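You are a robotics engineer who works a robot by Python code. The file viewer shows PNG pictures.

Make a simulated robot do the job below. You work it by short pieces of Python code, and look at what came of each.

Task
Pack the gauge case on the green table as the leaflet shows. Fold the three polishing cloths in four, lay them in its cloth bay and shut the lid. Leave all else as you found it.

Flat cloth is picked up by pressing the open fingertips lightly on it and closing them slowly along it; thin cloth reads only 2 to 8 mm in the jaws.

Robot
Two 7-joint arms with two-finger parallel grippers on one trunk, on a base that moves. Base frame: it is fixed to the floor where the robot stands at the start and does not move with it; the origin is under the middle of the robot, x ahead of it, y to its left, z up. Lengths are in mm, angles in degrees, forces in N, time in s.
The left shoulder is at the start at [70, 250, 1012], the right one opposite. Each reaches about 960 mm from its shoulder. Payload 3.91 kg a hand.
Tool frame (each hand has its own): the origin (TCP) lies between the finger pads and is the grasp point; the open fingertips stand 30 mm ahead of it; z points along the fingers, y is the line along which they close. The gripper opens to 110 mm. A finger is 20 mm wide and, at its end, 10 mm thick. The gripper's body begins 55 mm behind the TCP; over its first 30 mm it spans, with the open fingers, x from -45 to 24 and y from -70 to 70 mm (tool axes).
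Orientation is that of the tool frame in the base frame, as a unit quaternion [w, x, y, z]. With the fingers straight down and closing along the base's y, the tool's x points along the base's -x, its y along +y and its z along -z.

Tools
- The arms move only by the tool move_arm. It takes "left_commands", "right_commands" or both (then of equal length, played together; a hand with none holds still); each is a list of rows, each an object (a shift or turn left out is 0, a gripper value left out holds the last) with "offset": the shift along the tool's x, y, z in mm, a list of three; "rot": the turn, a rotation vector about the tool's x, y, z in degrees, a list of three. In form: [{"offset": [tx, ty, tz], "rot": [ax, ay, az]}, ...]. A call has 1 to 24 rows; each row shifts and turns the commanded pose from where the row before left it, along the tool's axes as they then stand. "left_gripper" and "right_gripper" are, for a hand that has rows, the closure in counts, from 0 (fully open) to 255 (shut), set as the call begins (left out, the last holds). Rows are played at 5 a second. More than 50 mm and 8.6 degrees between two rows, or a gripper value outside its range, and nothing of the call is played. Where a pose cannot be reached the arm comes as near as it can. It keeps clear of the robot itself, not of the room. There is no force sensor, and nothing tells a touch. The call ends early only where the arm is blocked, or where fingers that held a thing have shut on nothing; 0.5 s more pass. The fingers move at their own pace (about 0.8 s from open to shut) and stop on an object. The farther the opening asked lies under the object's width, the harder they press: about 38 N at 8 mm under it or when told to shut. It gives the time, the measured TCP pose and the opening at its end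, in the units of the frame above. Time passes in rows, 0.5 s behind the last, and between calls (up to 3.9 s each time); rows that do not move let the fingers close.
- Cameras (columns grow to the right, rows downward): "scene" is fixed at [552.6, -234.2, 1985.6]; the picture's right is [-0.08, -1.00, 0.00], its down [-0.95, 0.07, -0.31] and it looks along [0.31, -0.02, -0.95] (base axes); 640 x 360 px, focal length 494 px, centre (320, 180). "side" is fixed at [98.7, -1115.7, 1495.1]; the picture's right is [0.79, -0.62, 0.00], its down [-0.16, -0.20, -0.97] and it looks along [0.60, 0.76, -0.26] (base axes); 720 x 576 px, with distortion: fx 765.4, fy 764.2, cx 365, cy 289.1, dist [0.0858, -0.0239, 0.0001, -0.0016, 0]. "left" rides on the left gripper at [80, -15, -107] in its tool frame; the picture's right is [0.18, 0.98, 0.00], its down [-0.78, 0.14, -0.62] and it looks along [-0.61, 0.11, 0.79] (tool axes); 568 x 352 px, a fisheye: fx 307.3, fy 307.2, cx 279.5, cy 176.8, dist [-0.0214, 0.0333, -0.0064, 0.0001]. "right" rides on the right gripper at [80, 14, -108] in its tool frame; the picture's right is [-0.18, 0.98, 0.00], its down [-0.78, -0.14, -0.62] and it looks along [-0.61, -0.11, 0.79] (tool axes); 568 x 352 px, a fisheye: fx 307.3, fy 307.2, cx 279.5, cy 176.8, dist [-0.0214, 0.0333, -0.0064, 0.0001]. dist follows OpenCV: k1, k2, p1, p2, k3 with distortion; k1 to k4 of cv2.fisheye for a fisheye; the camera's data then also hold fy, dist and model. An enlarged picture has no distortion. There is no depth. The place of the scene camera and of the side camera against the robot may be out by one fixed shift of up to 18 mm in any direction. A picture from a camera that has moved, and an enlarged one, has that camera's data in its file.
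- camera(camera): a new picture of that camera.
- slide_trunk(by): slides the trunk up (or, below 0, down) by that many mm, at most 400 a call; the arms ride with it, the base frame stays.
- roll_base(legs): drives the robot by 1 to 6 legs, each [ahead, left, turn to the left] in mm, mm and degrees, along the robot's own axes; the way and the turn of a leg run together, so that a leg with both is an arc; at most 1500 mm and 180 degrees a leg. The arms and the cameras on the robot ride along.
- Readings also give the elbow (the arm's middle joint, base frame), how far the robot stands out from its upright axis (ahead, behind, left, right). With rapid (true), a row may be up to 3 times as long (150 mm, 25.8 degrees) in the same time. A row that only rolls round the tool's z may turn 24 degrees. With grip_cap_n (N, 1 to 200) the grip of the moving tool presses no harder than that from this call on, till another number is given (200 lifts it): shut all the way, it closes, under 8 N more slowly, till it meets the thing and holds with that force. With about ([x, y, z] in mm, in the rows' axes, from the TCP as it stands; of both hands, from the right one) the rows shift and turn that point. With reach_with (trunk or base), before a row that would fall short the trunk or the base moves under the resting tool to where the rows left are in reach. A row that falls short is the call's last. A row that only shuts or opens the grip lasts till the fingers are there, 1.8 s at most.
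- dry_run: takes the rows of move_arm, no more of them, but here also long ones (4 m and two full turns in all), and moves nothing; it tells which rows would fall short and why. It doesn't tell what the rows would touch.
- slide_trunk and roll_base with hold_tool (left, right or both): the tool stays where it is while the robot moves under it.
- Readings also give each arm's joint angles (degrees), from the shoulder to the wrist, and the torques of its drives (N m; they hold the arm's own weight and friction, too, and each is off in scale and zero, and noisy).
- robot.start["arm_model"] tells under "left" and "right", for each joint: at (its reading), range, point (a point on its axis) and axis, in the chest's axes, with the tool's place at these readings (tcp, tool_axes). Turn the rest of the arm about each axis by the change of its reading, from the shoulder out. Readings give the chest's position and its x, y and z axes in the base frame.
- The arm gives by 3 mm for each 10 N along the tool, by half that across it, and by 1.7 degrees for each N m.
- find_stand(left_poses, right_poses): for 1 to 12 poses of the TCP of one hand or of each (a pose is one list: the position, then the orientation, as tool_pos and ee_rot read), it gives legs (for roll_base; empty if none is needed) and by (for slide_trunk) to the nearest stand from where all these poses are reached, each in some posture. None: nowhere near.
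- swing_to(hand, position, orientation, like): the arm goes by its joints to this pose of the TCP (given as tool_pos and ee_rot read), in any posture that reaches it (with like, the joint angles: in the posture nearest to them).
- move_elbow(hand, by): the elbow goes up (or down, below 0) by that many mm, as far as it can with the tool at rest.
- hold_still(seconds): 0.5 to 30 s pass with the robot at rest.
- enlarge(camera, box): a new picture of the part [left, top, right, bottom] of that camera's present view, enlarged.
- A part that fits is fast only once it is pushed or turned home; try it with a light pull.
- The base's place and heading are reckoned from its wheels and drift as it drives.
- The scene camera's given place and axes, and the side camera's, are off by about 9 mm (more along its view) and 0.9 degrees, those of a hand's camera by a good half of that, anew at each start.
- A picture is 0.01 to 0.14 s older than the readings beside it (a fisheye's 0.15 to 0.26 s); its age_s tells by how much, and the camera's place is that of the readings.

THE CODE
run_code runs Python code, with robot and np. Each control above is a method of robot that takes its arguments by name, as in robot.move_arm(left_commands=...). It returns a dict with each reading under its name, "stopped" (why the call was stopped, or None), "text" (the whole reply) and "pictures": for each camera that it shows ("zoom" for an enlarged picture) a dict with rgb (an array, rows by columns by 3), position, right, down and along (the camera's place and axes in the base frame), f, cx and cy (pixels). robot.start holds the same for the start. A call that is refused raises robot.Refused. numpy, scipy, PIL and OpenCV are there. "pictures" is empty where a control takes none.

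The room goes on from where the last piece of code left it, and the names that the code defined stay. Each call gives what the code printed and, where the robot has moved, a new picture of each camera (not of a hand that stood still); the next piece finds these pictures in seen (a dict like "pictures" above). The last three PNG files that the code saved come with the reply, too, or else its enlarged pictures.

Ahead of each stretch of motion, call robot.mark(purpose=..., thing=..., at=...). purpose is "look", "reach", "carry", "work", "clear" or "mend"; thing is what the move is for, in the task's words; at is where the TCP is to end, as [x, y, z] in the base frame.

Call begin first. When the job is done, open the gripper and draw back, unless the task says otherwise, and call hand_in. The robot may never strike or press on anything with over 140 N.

Request:
begin()

```text
The code runs in /workdir/runs/start0.
time: 0.0
left_tool_pos: [542.5, 157.1, 1182.4]
left_ee_rot: [-0.001, -0.003, 1.0, -0.001]
left_opening: 110.0
left_joint angles: [146.0, 27.2, -118.8, 84.0, -42.8, 97.9, -132.4]
left_joint torques: [19.74, -1.96, 6.51, -8.43, -0.03, -0.16, -0.14]
left_elbow: [281.9, 416.9, 1308.0]
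right_tool_pos: [464.8, -342.1, 1196.0]
right_ee_rot: [0.003, -0.002, 1.0, -0.002]
right_opening: 110.0
right_joint angles: [161.3, 48.7, -129.5, 95.3, -47.4, 106.3, -143.3]
right_joint torques: [15.32, -11.75, 7.22, -6.46, -0.13, 0.07, -0.03]
right_elbow: [170.0, -540.0, 1269.1]
trunk travel left (down, up): [-447.0, 493.0]
robot x, y, heading: [-3.1, -1.6, -0.2]
stands out: [600.0, 290.0, 500.0, 630.0]
chest position: [3.2, -0.6, 1011.9]
chest axes: [[1.0, 0.0, -0.0031], [0.0, 1.0, 0.0007], [0.0031, -0.0007, 1.0]]
at 0 s; pictures: scene, right, left, side
```

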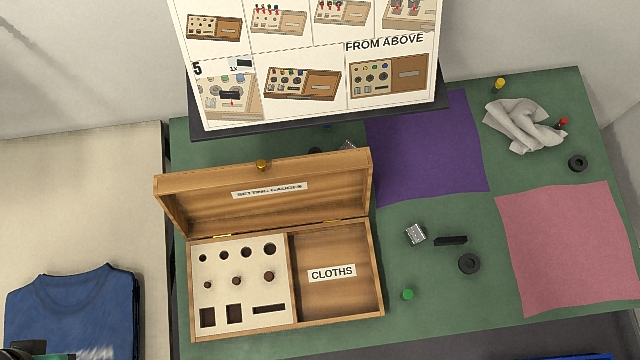

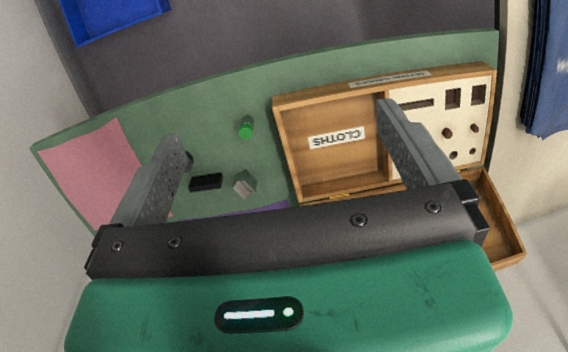

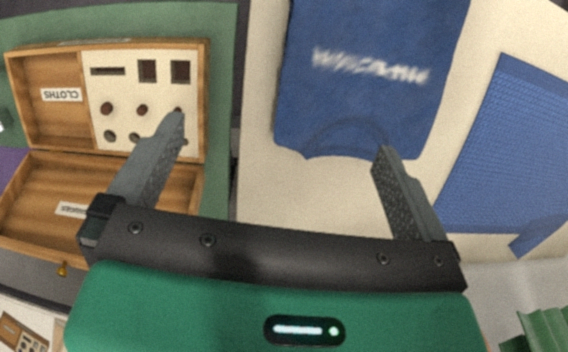

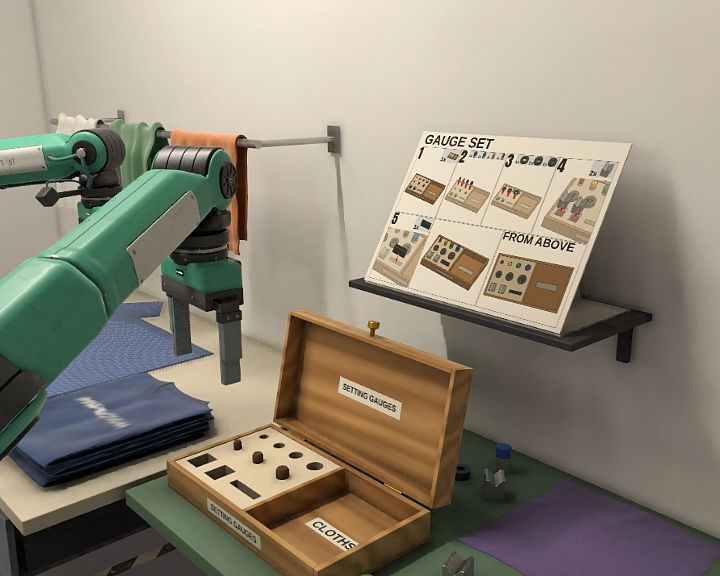

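```python
from PIL import Image
import cv2, json
def save(p,name,scale=1):
    im=Image.fromarray(p['rgb'])
    if scale!=1: im=im.resize((int(im.width*scale),int(im.height*scale)),Image.LANCZOS)
    im.save(name)
r=robot.enlarge(camera='side',box=[360,120,640,344]); save(r['pictures']['zoom'],'a.png')
print({k:(v if k!='rgb' else v.shape) for k,v in r['pictures']['zoom'].items()})
r=robot.enlarge(camera='scene',box=[170,0,320,135]); save(r['pictures']['zoom'],'b.png')
r=robot.enlarge(camera='scene',box=[300,0,450,135]); save(r['pictures']['zoom'],'c.png')
print(robot.start.keys()); print(robot.start['arm_model'])
for c,p in robot.start['pictures'].items(): print(c,{k:(v if k!='rgb' else v.shape) for k,v in p.items()})
```

```text
{'position': array([   98.7, -1115.7,  1495.1]), 'right': array([ 0.7853, -0.6192,  0.    ]), 'down': array([-0.16 , -0.203, -0.966]), 'along': array([ 0.5981,  0.7586, -0.2585]), 'f': 1980.0, 'cx': 13.9, 'cy': 436.2, 'age_s': 0.034, 'rgb': (579, 720, 3)}
dict_keys(['stopped', 'text', 'time', 'left_tool_pos', 'left_ee_rot', 'left_opening', 'left_joint angles', 'left_joint torques', 'left_elbow', 'right_tool_pos', 'right_ee_rot', 'right_opening', 'right_joint angles', 'right_joint torques', 'right_elbow', 'trunk travel left (down, up)', 'robot x, y, heading', 'stands out', 'chest position', 'chest axes', 'pictures', 'arm_model'])
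{'left': {'at': [145.98, 27.16, -118.77, 84.02, -42.76, 97.86, -132.39], 'range': [[-66.0, 170.0], [-23.0, 147.0], [-147.0, 147.0], [2.0, 144.0], [-164.0, 164.0], [-115.0, 115.0], [-172.0, 172.0]], 'point': [[66.9, 175.1, 0.4], [66.9, 250.7, 0.4], [126.3, 305.5, 89.0], [277.5, 417.8, 297.1], [365.5, 342.4, 328.4], [534.3, 159.2, 364.0], [534.5, 159.0, 309.0]], 'axis': [[0.0, -1.0, 0.0007], [-0.8306, 0.0004, 0.5569], [-0.4955, -0.4569, -0.7387], [0.6057, 0.4278, -0.6709], [-0.6708, 0.7281, -0.1413], [0.7353, 0.6777, 0.0016], [-0.0043, 0.0023, 1.0]], 'slides': [False, False, False, False, False, False, False], 'tcp': [535.1, 158.7, 174.0], 'tool_axes': [[-1.0, -0.0048, -0.0043], [-0.0048, 1.0, -0.0023], [0.0043, -0.0023, -1.0]]}, 'right': {'at': [161.34, 48.68, -129.5, 95.34, -47.42, 106.27, -143.34], 'range': [[-66.0, 170.0], [-23.0, 147.0], [-147.0, 147.0], [2.0, 144.0], [-164.0, 164.0], [-115.0, 115.0], [-172.0, 172.0]], 'point': [[66.8, -173.7, 0.7], [66.8, -249.3, 0.7], [92.0, -339.4, 75.9], [166.3, -539.4, 258.4], [262.4, -485.0, 305.6], [454.6, -339.7, 378.0], [455.4, -339.9, 323.0]], 'axis': [[0.0, -1.0, 0.0007], [0.9484, -0.0002, -0.317], [0.2093, -0.7506, 0.6268], [-0.5805, 0.4204, 0.6974], [0.764, 0.5774, 0.2878], [-0.6002, 0.7998, -0.0115], [0.0134, -0.0044, -0.9999]], 'slides': [False, False, False, False, False, False, False], 'tcp': [457.2, -340.5, 188.0], 'tool_axes': [[-0.9999, -0.004, -0.0133], [-0.0039, 1.0, -0.0044], [0.0134, -0.0044, -0.9999]]}}
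scene {'position': array([ 552.6, -234.2, 1985.6]), 'right': array([-0.0773, -0.997 ,  0.    ]), 'down': array([-0.9471,  0.0734, -0.3125]), 'along': array([ 0.3116, -0.0241, -0.9499]), 'f': 494.5, 'cx': 320.0, 'cy': 180.0, 'age_s': 0.034, 'rgb': (360, 640, 3)}
right {'position': array([ 384.1, -328.3, 1303.7]), 'right': array([ 0.1732,  0.9849, -0.0037]), 'down': array([ 0.772 , -0.1335,  0.6214]), 'along': array([ 0.6116, -0.1104, -0.7834]), 'f': 307.3, 'cx': 279.5, 'cy': 176.8, 'fy': 307.2, 'dist': array([-0.0214,  0.0333, -0.0064,  0.0001]), 'model': 'fisheye', 'age_s': 0.185, 'rgb': (352, 568, 3)}
left {'position': array([ 462.2,  142.3, 1290. ]), 'right': array([-0.1839,  0.9829, -0.0025]), 'down': array([0.776 , 0.1468, 0.6134]), 'along': array([ 0.6033,  0.1109, -0.7898]), 'f': 307.3, 'cx': 279.5, 'cy': 176.8, 'fy': 307.2, 'dist': array([-0.0214,  0.0333, -0.0064,  0.0001]), 'model': 'fisheye', 'age_s': 0.195, 'rgb': (352, 568, 3)}
side {'position': array([   98.7, -1115.7,  1495.1]), 'right': array([ 0.7853, -0.6192,  0.    ]), 'down': array([-0.16 , -0.203, -0.966]), 'along': array([ 0.5981,  0.7586, -0.2585]), 'f': 765.4, 'cx': 365.0, 'cy': 289.1, 'fy': 764.2, 'dist': array([ 0.0858, -0.0239,  0.0001, -0.0016,  0.    ]), 'model': 'radial', 'age_s': 0.034, 'rgb': (576, 720, 3)}
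at 0 s; pictures: a.png, b.png, c.png
```

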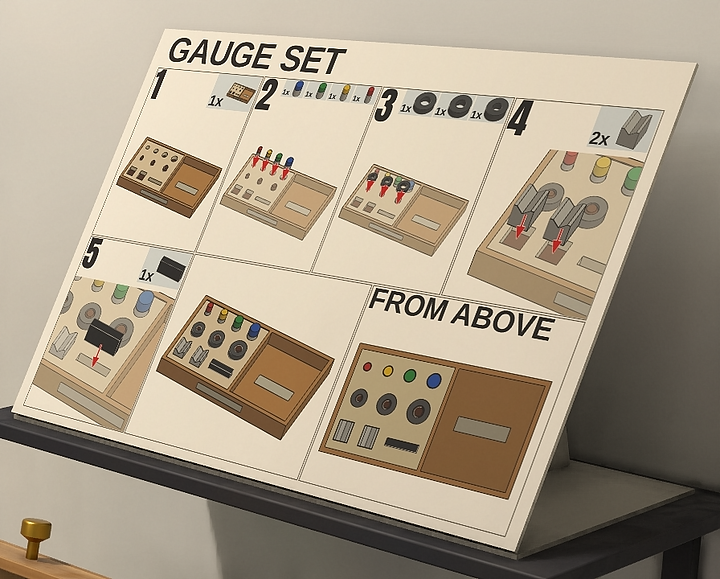

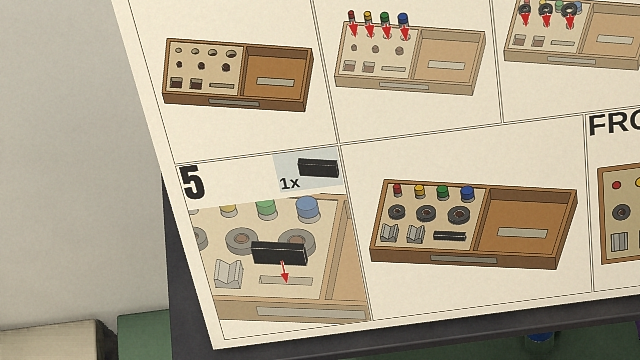

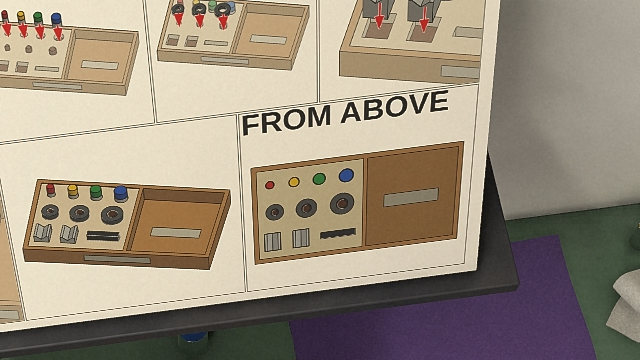

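```python
def zoom(cam,box,name):
    r=robot.enlarge(camera=cam,box=box); p=r['pictures']['zoom']; save(p,name); return p
z=zoom('side',[450,140,570,236],'a.png')
z=zoom('side',[530,150,630,240],'b.png')
z=zoom('side',[470,235,590,331],'c.png')
```

```text
at 0 s; pictures: a.png, b.png, c.png
```

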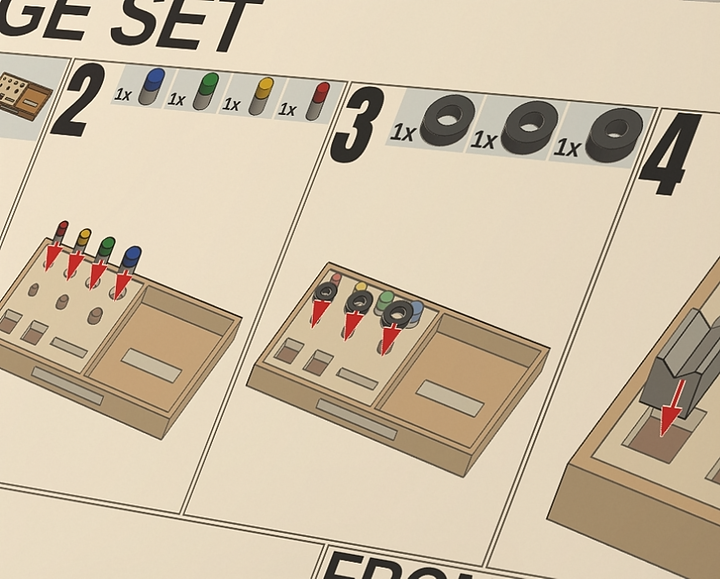

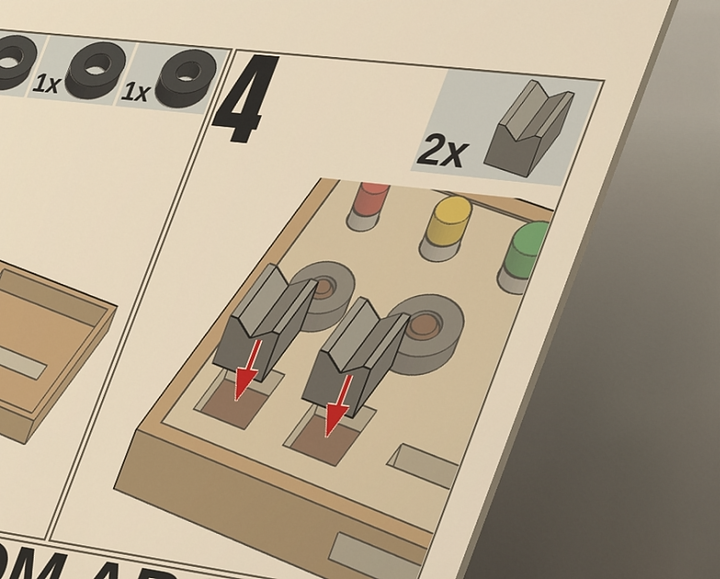

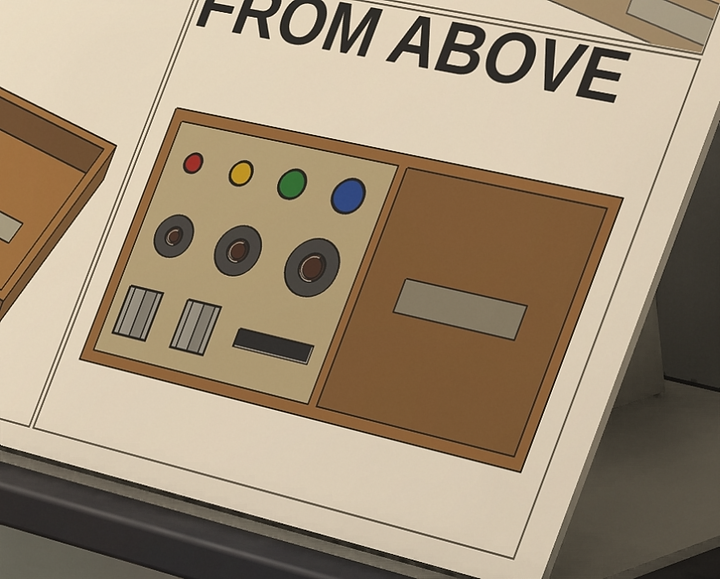

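```python
Z={}
Z['s1']=zoom('scene',[380,205,520,315],'a.png')
Z['s2']=zoom('scene',[460,60,640,190],'b.png')
Z['d1']=zoom('side',[420,420,600,576],'c.png')
```

```text
at 0 s; pictures: a.png, b.png, c.png
```

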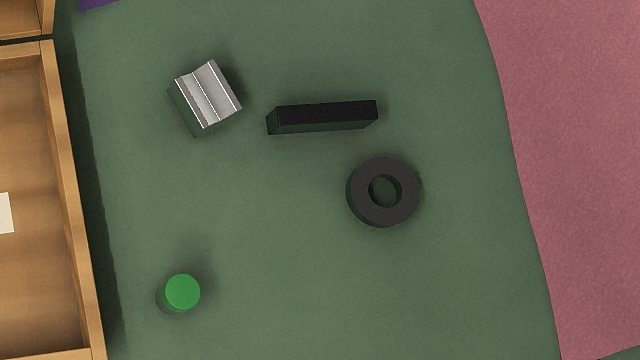

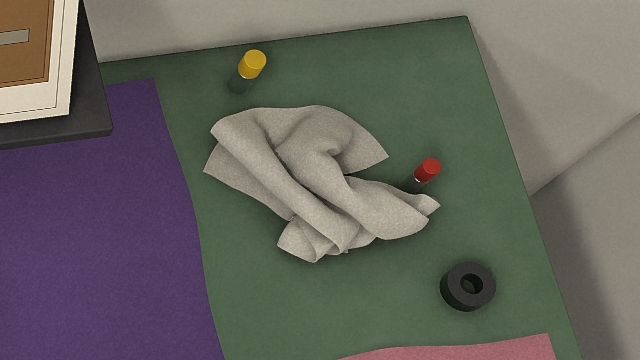

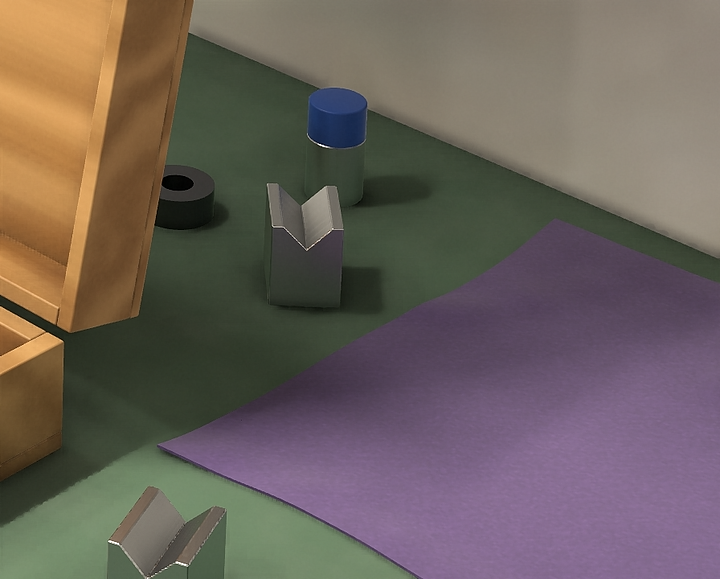

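```python
Z['s3']=zoom('scene',[175,215,395,345],'a.png')
Z['s4']=zoom('scene',[280,100,400,180],'b.png')
Z['d2']=zoom('side',[160,400,380,576],'c.png')
```

```text
at 0 s; pictures: a.png, b.png, c.png
```

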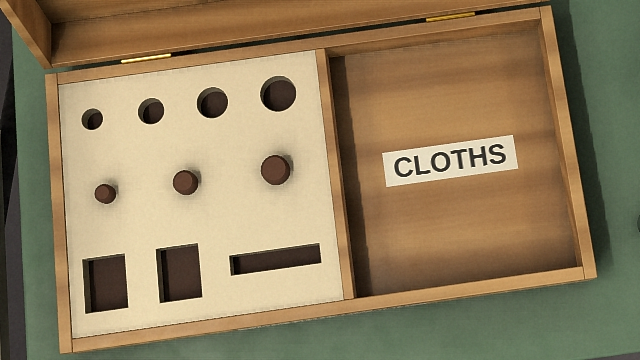

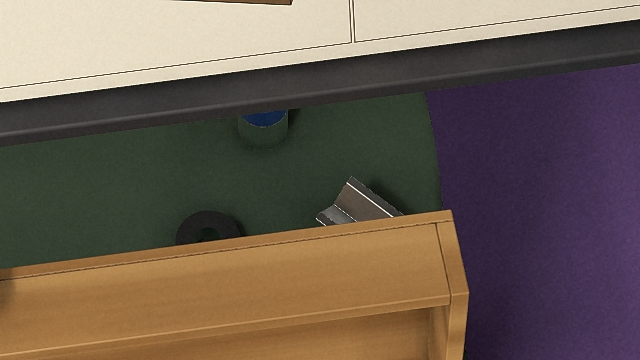

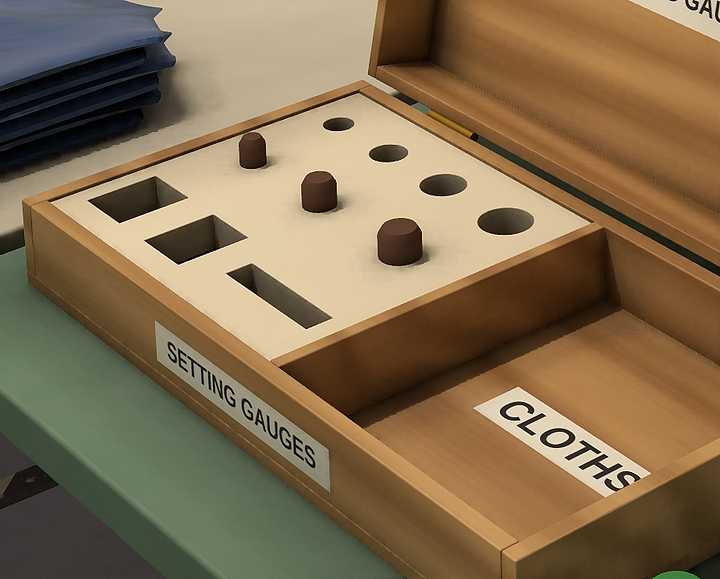

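```python
from scipy.spatial.transform import Rotation as Rot
np.set_printoptions(precision=1,suppress=True,linewidth=150)
def ray(p,u,v):
    f=p['f']; fy=p.get('fy',f); m=p.get('model')
    if m=='fisheye':
        K=np.array([[f,0,p['cx']],[0,fy,p['cy']],[0,0,1.]])
        x,y=cv2.fisheye.undistortPoints(np.array([[[u,v]]],float),K,np.array(p['dist'],float))[0,0]
    elif m=='radial':
        K=np.array([[f,0,p['cx']],[0,fy,p['cy']],[0,0,1.]])
        x,y=cv2.undistortPoints(np.array([[[u,v]]],float),K,np.array(p['dist'],float))[0,0]
    else: x=(u-p['cx'])/f; y=(v-p['cy'])/fy
    d=x*np.array(p['right'])+y*np.array(p['down'])+np.array(p['along'])
    return np.array(p['position'],float), d/np.linalg.norm(d)
def proj(p,X):
    X=np.atleast_2d(np.array(X,float))-np.array(p['position'])
    c=np.stack([X@np.array(p['right']),X@np.array(p['down']),X@np.array(p['along'])],1)
    f=p['f']; fy=p.get('fy',f); m=p.get('model')
    if m=='fisheye':
        r=np.hypot(c[:,0],c[:,1]); th=np.arctan2(r,c[:,2]); k=p['dist']
        td=th*(1+k[0]*th**2+k[1]*th**4+k[2]*th**6+k[3]*th**8); s=td/np.maximum(r,1e-9)
        return np.stack([f*c[:,0]*s+p['cx'],fy*c[:,1]*s+p['cy']],1)
    x=c[:,0]/c[:,2]; y=c[:,1]/c[:,2]
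    if m=='radial':
        k1,k2,p1,p2,k3=p['dist']; r2=x*x+y*y; g=1+k1*r2+k2*r2*r2+k3*r2**3
        x,y=x*g+2*p1*x*y+p2*(r2+2*x*x), y*g+p1*(r2+2*y*y)+2*p2*x*y
    return np.stack([f*x+p['cx'],fy*y+p['cy']],1)
def onz(p,u,v,z):
    o,d=ray(p,u,v); return o+d*(z-o[2])/d[2]
def tri(*obs):
    A=np.zeros((3,3)); b=np.zeros(3); R=[]
    for p,u,v in obs:
        o,d=ray(p,u,v); M=np.eye(3)-np.outer(d,d); A+=M; b+=M@o; R.append((o,M))
    X=np.linalg.solve(A,b); return X,[round(float(np.linalg.norm(M@(X-o))),1) for o,M in R]
P0=robot.start['pictures']
pairs={'h1':((92,118.5),(338,124)),'h2':((151,110.5),(388,153)),'h3':((212,103),(443,185)),'h4':((279,94),(505,221)),
'p1':((104,193),(252,137)),'p2':((185,181),(319,177)),'p3':((275,169),(400,226)),
'cFL':((60,352),(23,198)),'cFR':((597,277),(516,562)),'cBL':((46,73),(364,81)),
'v1a':((83,260),(156,177)),'v1c':((128,308),(122,222)),'sl':((321,263),(307,328))}
for k,(a,b) in pairs.items(): print(k,*tri((Z['s3'],*a),(Z['d2'],*b)))
print('blue',*tri((Z['s4'],263,112),(Z['d1'],338,100)))
print('purpleFL',*tri((P0['scene'],376,207),(Z['d1'],158,447)))
print('knob',*tri((P0['scene'],261.5,164),(P0['side'],374,323)))
print('lidTL',*tri((P0['scene'],153,176),(P0['side'],299,309)))
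print('lidTR',*tri((P0['scene'],369,147),(P0['side'],473,368)))
print('lidTRf',*tri((P0['scene'],372,162),(P0['side'],455,371)))
print('shelfFL',*tri((P0['scene'],190,139),(P0['side'],349,281)))
print('shelfFR',*tri((P0['scene'],450,107),(P0['side'],572,345)))
print('leafFL',*tri((P0['scene'],205,131),(P0['side'],364,279)))
print('leafFR',*tri((P0['scene'],434,101),(P0['side'],559,334)))
Z['r0']=zoom('right',[120,40,520,260],'a.png')
Z['l0']=zoom('left',[0,20,260,200],'b.png')
print({k:(v if k!='rgb' else v.shape) for k,v in Z['r0'].items()})
```

```text
h1 [754.9  16.6 867.3] [0.3, 0.3]
h2 [757.6 -31.6 867.6] [0.4, 0.4]
h3 [760.2 -81.7 867.8] [0.1, 0.1]
h4 [ 762.7 -136.7  868.8] [0.6, 0.6]
p1 [692.9   3.4 883.2] [0.6, 0.6]
p2 [696.9 -60.8 884. ] [0.3, 0.3]
p3 [ 700.9 -132.6  884.5] [0.5, 0.5]
cFL [576.4  40.8 869.2] [1.4, 1.4]
cFR [ 599.1 -379.8  872.1] [0.4, 0.4]
cBL [795.2  54.3 868.1] [0.5, 0.5]
v1a [644.4  23.6 866.7] [1.3, 1.3]
v1c [605.9 -12.2 867.7] [2.1, 2.1]
sl [ 627.4 -164.4  868.6] [1.2, 1.2]
blue [1058.7 -292.1  874.8] [1.2, 1.2]
purpleFL [ 850.5 -391.4  824.8] [4.2, 4.2]
knob [ 882.2 -147.8 1102.2] [0.7, 0.7]
lidTL [ 877.6   67.2 1079. ] [6.1, 6.1]
lidTR [ 909.1 -357.4 1077.9] [2.6, 2.6]
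lidTRf [ 873.5 -357.8 1082.4] [5.0, 5.0]
shelfFL [ 924.9  -22.3 1144.3] [1.5, 1.5]
shelfFR [ 948.  -505.9 1148.5] [4.5, 4.5]
leafFL [ 935.9  -52.  1152.2] [0.7, 0.7]
leafFR [ 959.  -475.7 1154.6] [5.2, 5.2]
{'position': array([ 384.1, -328.3, 1303.7]), 'right': array([ 0.2,  1. , -0. ]), 'down': array([ 0.8, -0.1,  0.6]), 'along': array([ 0.6, -0.1, -0.8]), 'f': 331.2, 'cx': 205.6, 'cy': 327.8, 'age_s': 0.185, 'rgb': (568, 568, 3)}
at 0 s; pictures: a.png, b.png
```

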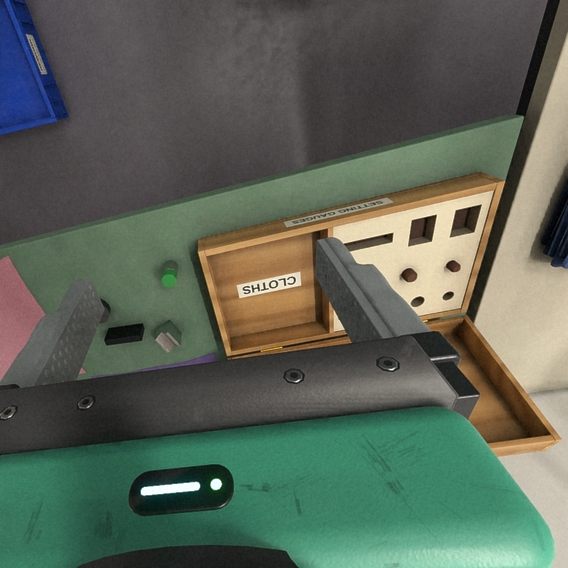

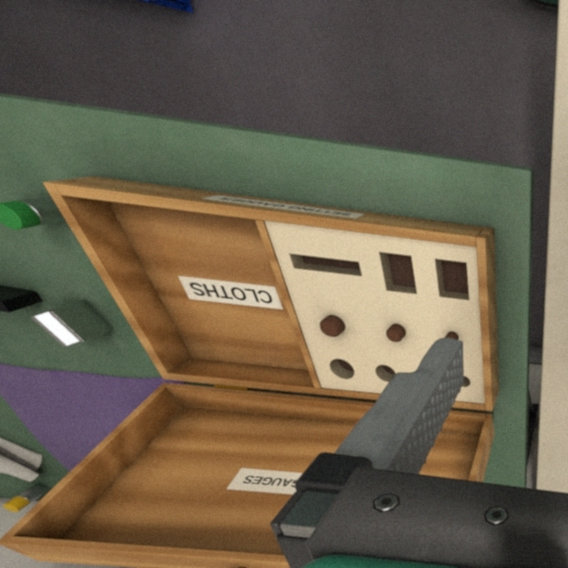

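```python
S=P0['scene']
print('caseFL bottom',*tri((Z['s3'],74,352),(Z['d2'],27,285)))
print('purple back-left', onz(Z['d1'],556,219,820), onz(Z['d1'],158,447,820), onz(S,376,207,820))
for n,(u,v) in dict(tBR=(578,66),tBL=(168,119),tFL=(180,359),tF=(640,309),purBR=(464,89),purFR=(489,191),purFL=(376,207),pinkBL=(495,196),pinkBR=(608,181),pinkFL=(526,318),pinkFR=(640,303)).items(): print(n,onz(S,u,v,820))
for n,(p,u,v,z) in dict(green=(Z['s1'],182,292,875),ringL=(Z['s1'],386,190,840),slabL=(Z['s1'],276,114,855),slabR=(Z['s1'],377,107,855),V1=(Z['s1'],208,94,865),yellow=(Z['s2'],253,59,875),red=(Z['s2'],431,166,875),ringM=(Z['s2'],471,283,840),ringS=(Z['d1'],178,183,840),V2=(Z['d1'],305,207,865),
  g1=(Z['s2'],204,172,822),g2=(Z['s2'],388,157,822),g3=(Z['s2'],440,205,822),g4=(Z['s2'],315,262,822),g5=(Z['s2'],211,131,822)).items(): print(n,onz(p,u,v,z))
print('ringS',*tri((Z['s4'],209,235),(Z['d1'],178,183)))
print('V2 corner',*tri((Z['s4'],352,177),(Z['d1'],336,186)))
print('V1 corner',*tri((Z['s1'],212,60),(Z['d1'],225,507)))
save(zoom('side',[0,0,720,576],'a.png'),'a.png',1.5)
save(S,'b.png',2)
Z['d3']=zoom('side',[260,270,660,576],'c.png')
```

```text
caseFL bottom [576.2  42.3 817.9] [0.9, 0.9]
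purple back-left [1132.8 -367.1  820. ] [ 851.2 -385.2  820. ] [ 855.3 -394.5  820. ]
tBR [1202.7 -979.3  820. ]
tBL [1130.9  115.4  820. ]
tFL [542.3  78.  820. ]
tF [ 569.  -968.9  820. ]
purBR [1157.8 -662.5  820. ]
purFR [ 874.3 -676.6  820. ]
purFL [ 855.3 -394.5  820. ]
pinkBL [ 860.5 -689.   820. ]
pinkBR [ 877.1 -975.6  820. ]
pinkFL [ 569.6 -705.1  820. ]
pinkFR [ 582.1 -972.6  820. ]
green [ 638.6 -434.4  875. ]
ringL [ 700.1 -593.7  840. ]
slabL [ 757.3 -520.6  855. ]
slabR [ 756.7 -592.7  855. ]
V1 [ 773.3 -472.5  865. ]
yellow [1143.8 -737.4  875. ]
red [1025.6 -874.8  875. ]
ringM [ 925.1 -904.1  840. ]
ringS [ 990.1 -257.4  840. ]
V2 [ 984.8 -340.9  865. ]
g1 [1058.5 -693.4  822. ]
g2 [1060.3 -867.5  822. ]
g3 [1008.6 -904.5  822. ]
g4 [ 962. -778.  822.]
g5 [1099.7 -707.6  822. ]
ringS [ 998.8 -254.9  837.5] [4.4, 4.4]
V2 corner [1017.1 -334.9  863.4] [3.7, 3.7]
V1 corner [ 795.6 -477.4  864.9] [2.2, 2.2]
at 0 s; pictures: a.png, b.png, c.png
```

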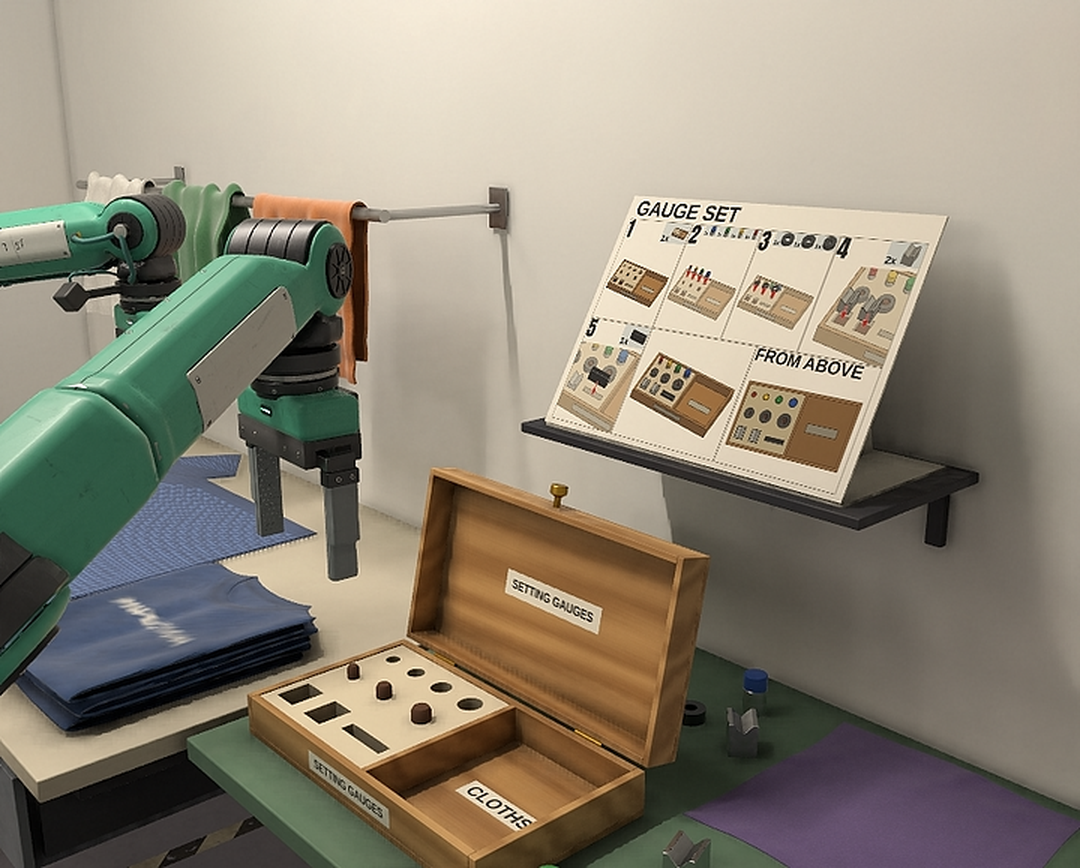

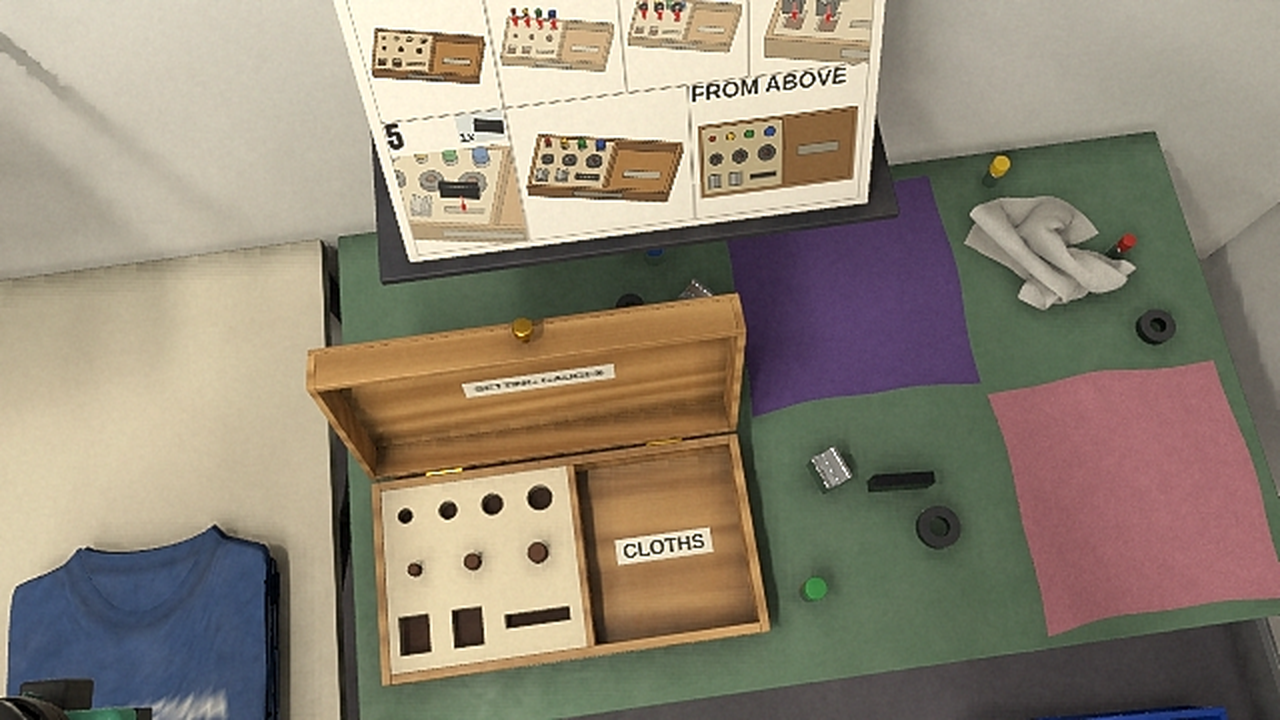

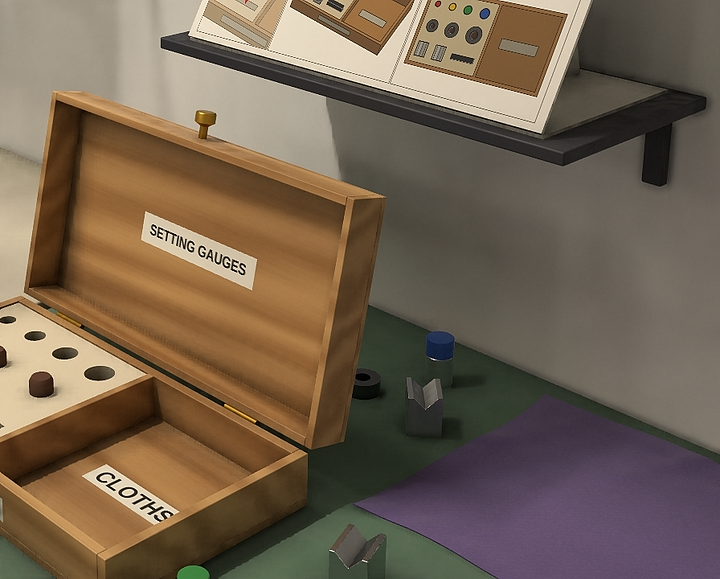

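```python
Z['s5']=zoom('scene',[470,290,640,360],'a.png')
Z['r1']=zoom('right',[0,0,200,160],'b.png')
Z['d4']=zoom('side',[0,430,240,576],'c.png')
print(robot.find_stand(right_poses=[[1144,-737,860,0,0,1,0]])['text'])
print(robot.dry_run(right_commands=[{'offset':[-100,0,50],'rot':[0,0,90]}])['text'])
print([a for a in dir(robot) if not a.startswith('_')])
```

```text
legs: [[525.0, -225.0, 0.0]]
by: 100.0
every row is in reach
['Refused', 'start']
at 0 s; pictures: scene, side, a.png, b.png, c.png
```

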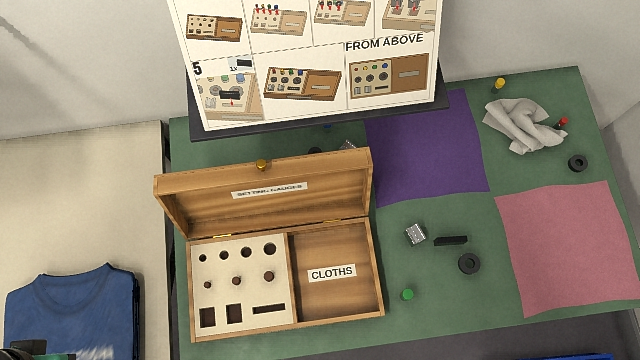

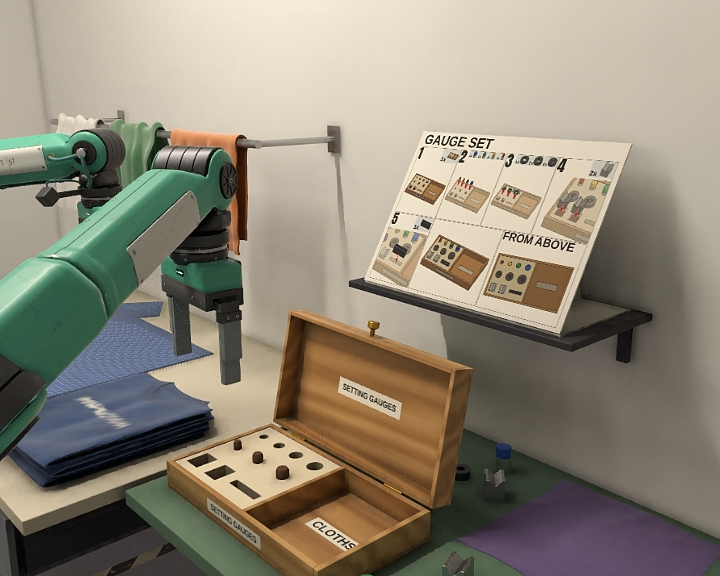

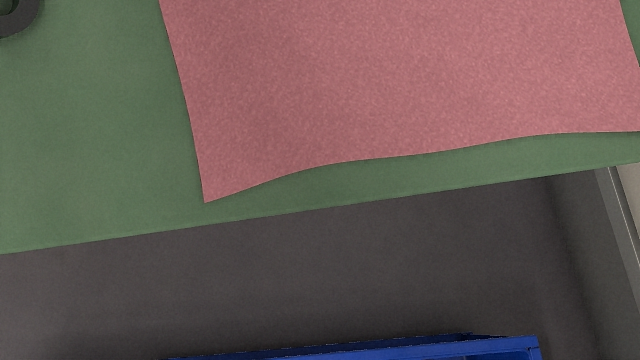

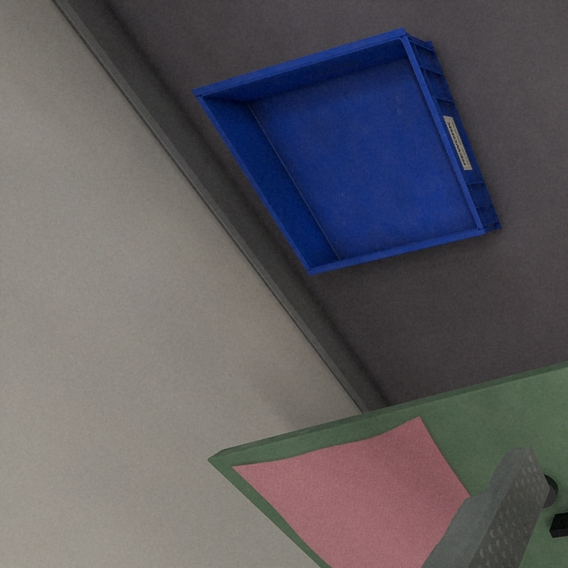

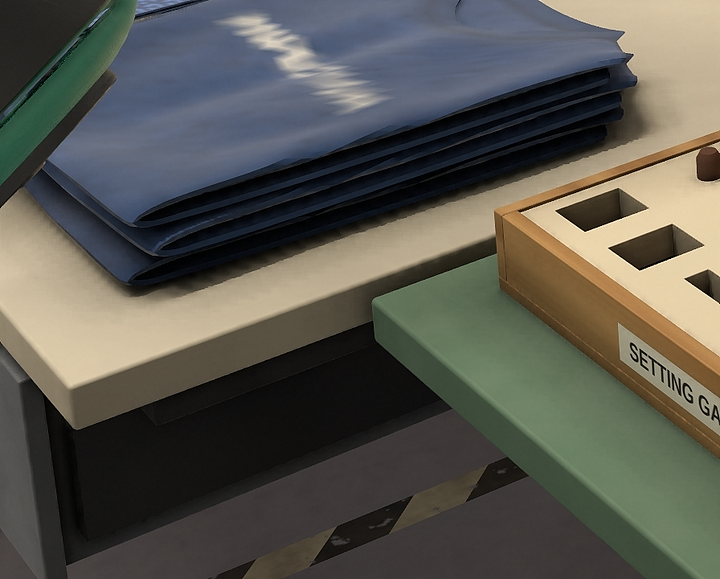

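```python
X,e=tri((Z['s5'],536,337),(Z['r1'],308,274)); print('bin far right top',X,e)
for uv in [(194,92),(402,30),(484,233)]: print('bin',onz(Z['r1'],*uv,X[2]))
for uv in [(433,42),(500,228)]: print('bin floor',onz(Z['r1'],*uv,0))
print('wall floor',onz(Z['r1'],395,405,0),onz(Z['r1'],85,0,0))
print('table FR',onz(Z['r1'],218,472,818),'FL',onz(Z['d4'],373,300,818), onz(Z['l0'],531,171,818))
print('pink FR',onz(Z['r1'],233,467,820),onz(Z['r1'],420,417,820))
print('beige corner',onz(Z['d4'],73,392,818))
print('beige edge', onz(S,162,121,818), onz(S,169,355,818))
# arm model
AM=robot.start['arm_model']
def fk(hand,q,full=False):
    m=AM[hand]; R=np.eye(3); t=np.zeros(3); pts=[]; axs=[]
    for i in range(7):
        a=np.array(m['axis'][i]); a=a/np.linalg.norm(a); p=np.array(m['point'][i])
        pts.append(R@p+t); axs.append(R@a)
        Ri=Rot.from_rotvec(a*np.radians(q[i]-m['at'][i])).as_matrix()
        t=R@(p-Ri@p)+t; R=R@Ri
    tcp=R@np.array(m['tcp'])+t; Rt=R@np.array(m['tool_axes']).T
    return (tcp,Rt,np.array(pts),np.array(axs)) if full else (tcp,Rt)
for h in ['left','right']:
    print(h,fk(h,np.zeros(7),True))
save(P0['left'],'a.png',2); Z['l1']=zoom('left',[200,0,568,230],'b.png')
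```

```text
bin far right top [  437.5 -1283.1    88.3] [5.7, 5.7]
bin [  113.4 -1279.1    88.3]
bin [ 107.6 -824.    88.3]
bin [ 436.7 -818.6   88.3]
bin floor [ 113.8 -807.5    0. ]
bin floor [ 437.5 -810.6    0. ]
wall floor [  820.7 -1333.8     0. ] [  -56.9 -1446.9     0. ]
table FR [ 592.3 -981.7  818. ] FL [516.3  74.6 818. ] [516.9  88.3 818. ]
pink FR [ 588.1 -953.9  820. ] [ 565.  -680.9  820. ]
beige corner [356.2  80.3 818. ]
beige edge [1127.4  131.3  818. ] [552.6 103.1 818. ]
left (array([  69.9,  250. , -959.6]), array([[-1., -0.,  0.],
       [-0.,  1., -0.],
       [-0., -0., -1.]]), array([[  66.9,  175.1,    0.4],
       [  66.9,  250.7,    0.3],
       [  67.3,  250.6, -119.6],
       [  88.2,  250.4, -399.5],
       [  68.5,  250.2, -517.9],
       [  69.3,  250. , -769.6],
       [  69.5,  250. , -824.6]]), array([[ 0., -1.,  0.],
       [ 1.,  0.,  0.],
       [-0.,  0.,  1.],
       [-0., -1.,  0.],
       [-0.,  0.,  1.],
       [ 0., -1.,  0.],
       [-0.,  0.,  1.]]))
right (array([  69.6, -250. , -959.3]), array([[-1.,  0.,  0.],
       [ 0.,  1., -0.],
       [-0., -0., -1.]]), array([[  66.8, -173.7,    0.7],
       [  66.8, -249.3,    0.8],
       [  67.1, -249.4, -119.2],
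       [  87.9, -249.6, -399.2],
       [  68.3, -249.7, -517.7],
       [  69.1, -249.9, -769.3],
       [  69.2, -249.9, -824.3]]), array([[ 0., -1.,  0.],
       [-1.,  0., -0.],
       [ 0., -0., -1.],
       [-0., -1.,  0.],
       [ 0., -0., -1.],
       [-0., -1.,  0.],
       [ 0., -0., -1.]]))
at 0 s; pictures: a.png, b.png
```

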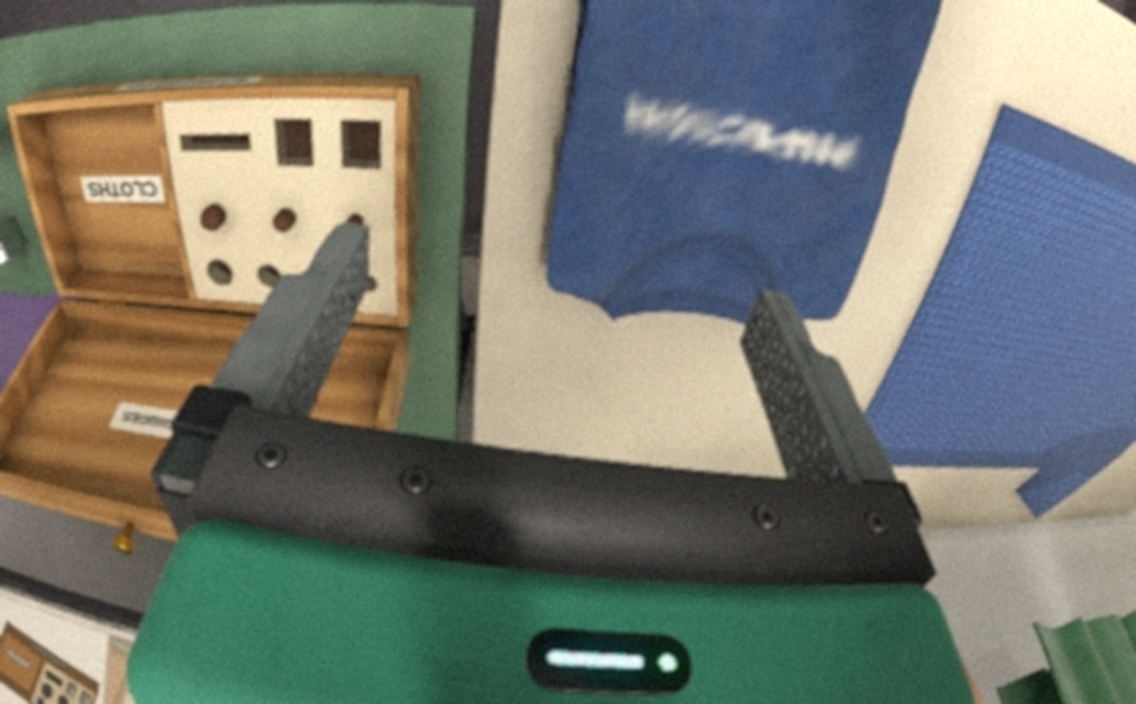

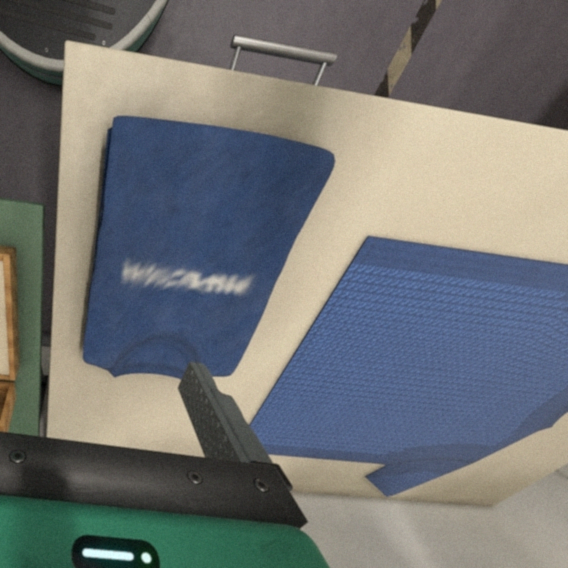

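```python
Z['l2']=zoom('left',[60,0,480,40],'a.png')
Z['r2']=zoom('right',[300,0,568,40],'b.png')
for z in [100,200,300]:
    print(z,[ (onz(Z['l1'],u,v,z)[:2], round(np.hypot(*onz(Z['l1'],u,v,z)[:2]))) for u,v in [(0,37),(55,72),(135,42),(168,0)]])
print('beige corner',*tri((Z['l1'],66,42),(Z['d4'],73,392)))
```

```text
100 [(array([ 243.1, -139.1]), 280), (array([279.5,  11.1]), 280), (array([186.1, 213.9]), 283), (array([104., 276.]), 295)]
200 [(array([ 261.5, -115.4]), 286), (array([294.8,  22.1]), 296), (array([209.3, 207.8]), 295), (array([134.1, 264.7]), 297)]
300 [(array([279.9, -91.8]), 295), (array([310.2,  33.2]), 312), (array([232.5, 201.8]), 308), (array([164.2, 253.5]), 302)]
beige corner [362.   98.7 807. ] [1.8, 1.8]
at 0 s; pictures: a.png, b.png
```

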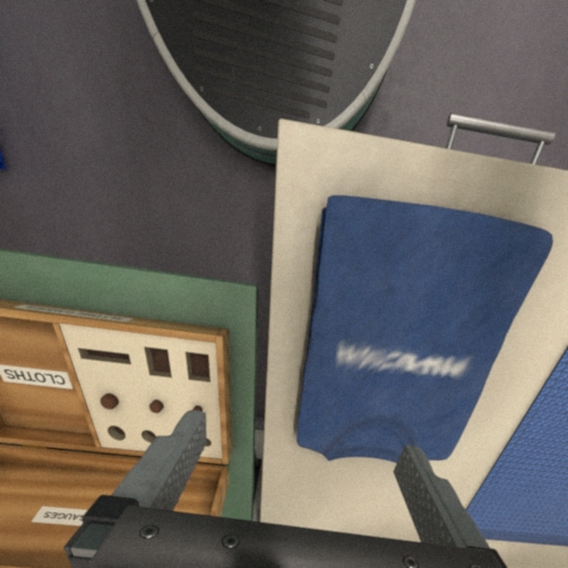

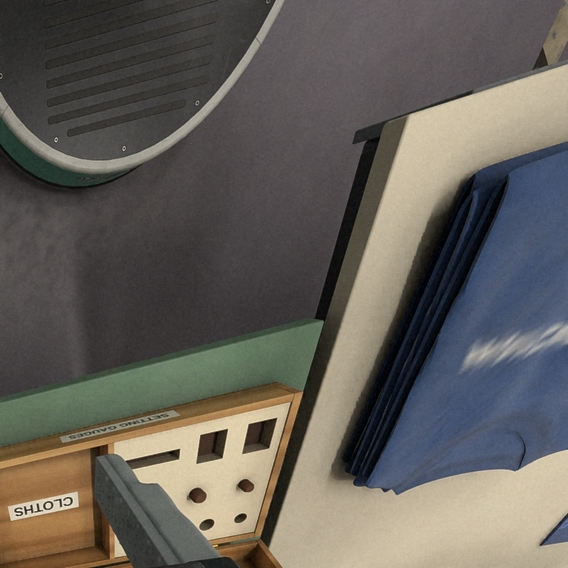

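```python
Z['rf1']=zoom('right',[130,115,220,205],'a.png')
Z['rf2']=zoom('right',[355,80,445,170],'b.png')
Z['rg']=zoom('right',[180,105,280,205],'c.png')
def q2R(q): return Rot.from_quat([q[1],q[2],q[3],q[0]]).as_matrix()
def R2q(R):
    x,y,z,w=Rot.from_matrix(R).as_quat(); return [w,x,y,z]
st=robot.start
Rr=q2R(st['right_ee_rot']); pr=np.array(st['right_tool_pos'])
for n,s in (('rf1',-1),('rf2',1)):
    print(n,proj(Z[n],[pr+Rr@np.array([x,s*y,30]) for x,y in [(10,55),(-10,55),(10,65),(-10,65)]]))
```

```text
rf1 [[318.7 162.3]
 [393.8 328.4]
 [220.6 178.2]
 [302.2 342.2]]
rf2 [[169.  198.9]
 [160.9 376.5]
 [276.  181.5]
 [259.6 361.7]]
at 0 s; pictures: a.png, b.png, c.png
```

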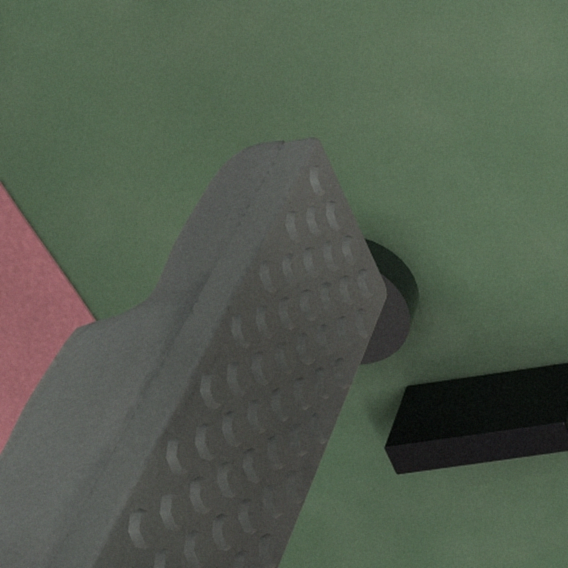

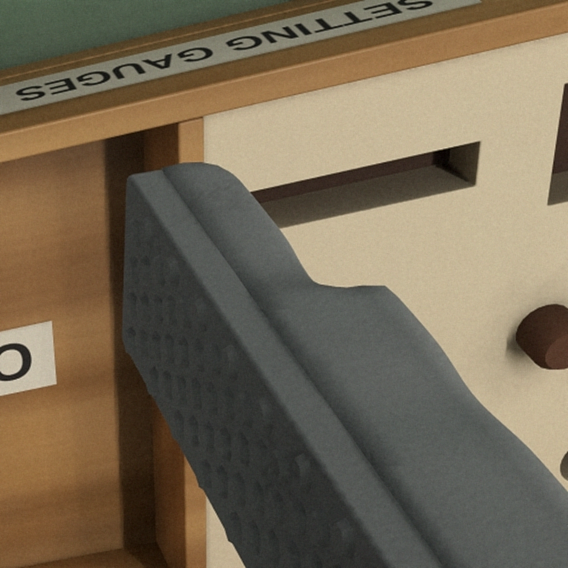

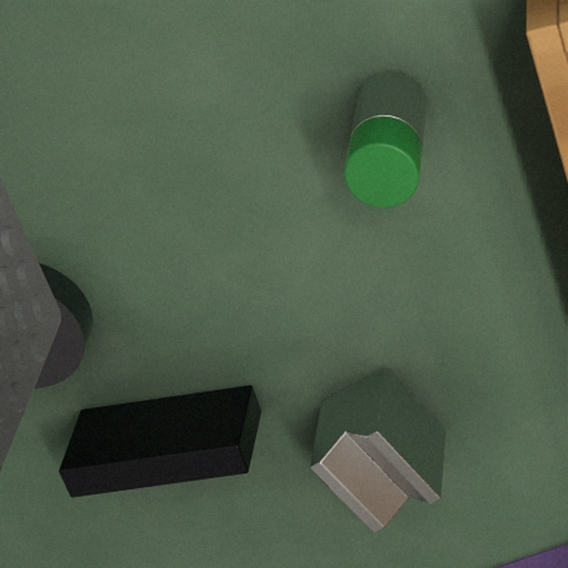

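```python
Z['s6']=zoom('scene',[188,235,295,295],'a.png')
Z['s7']=zoom('scene',[188,285,295,345],'b.png')
Z['d5']=zoom('side',[225,415,345,511],'c.png')
```

```text
at 0 s; pictures: a.png, b.png, c.png
```

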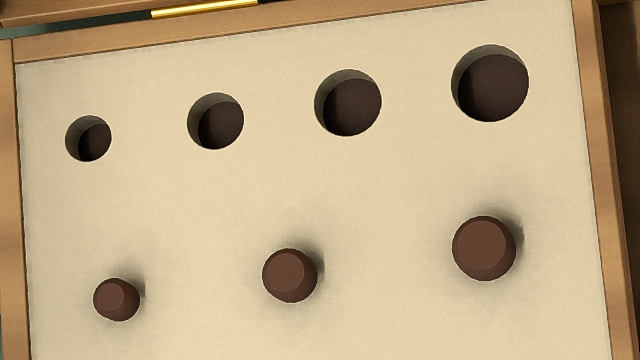

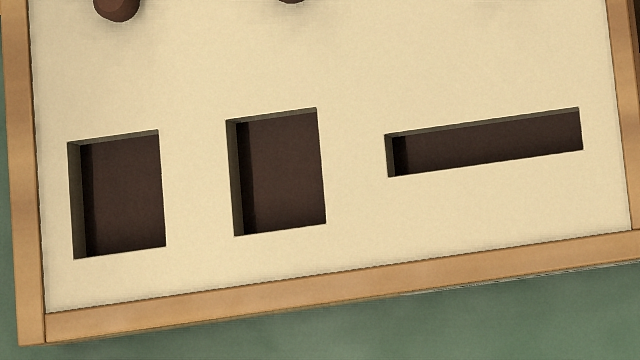

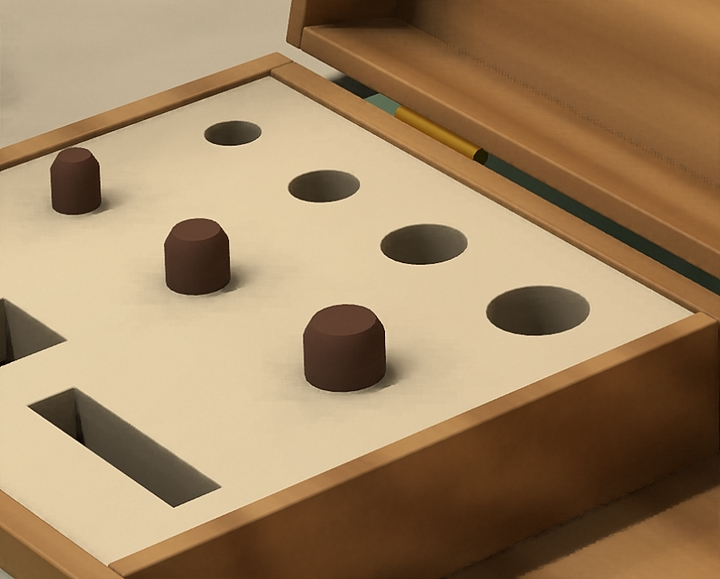

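```python
Z['d6']=zoom('side',[160,430,280,526],'a.png')
Z['r3']=zoom('right',[385,65,500,180],'b.png')
Z['l3']=zoom('left',[80,40,215,175],'c.png')
```

```text
at 0 s; pictures: a.png, b.png, c.png
```

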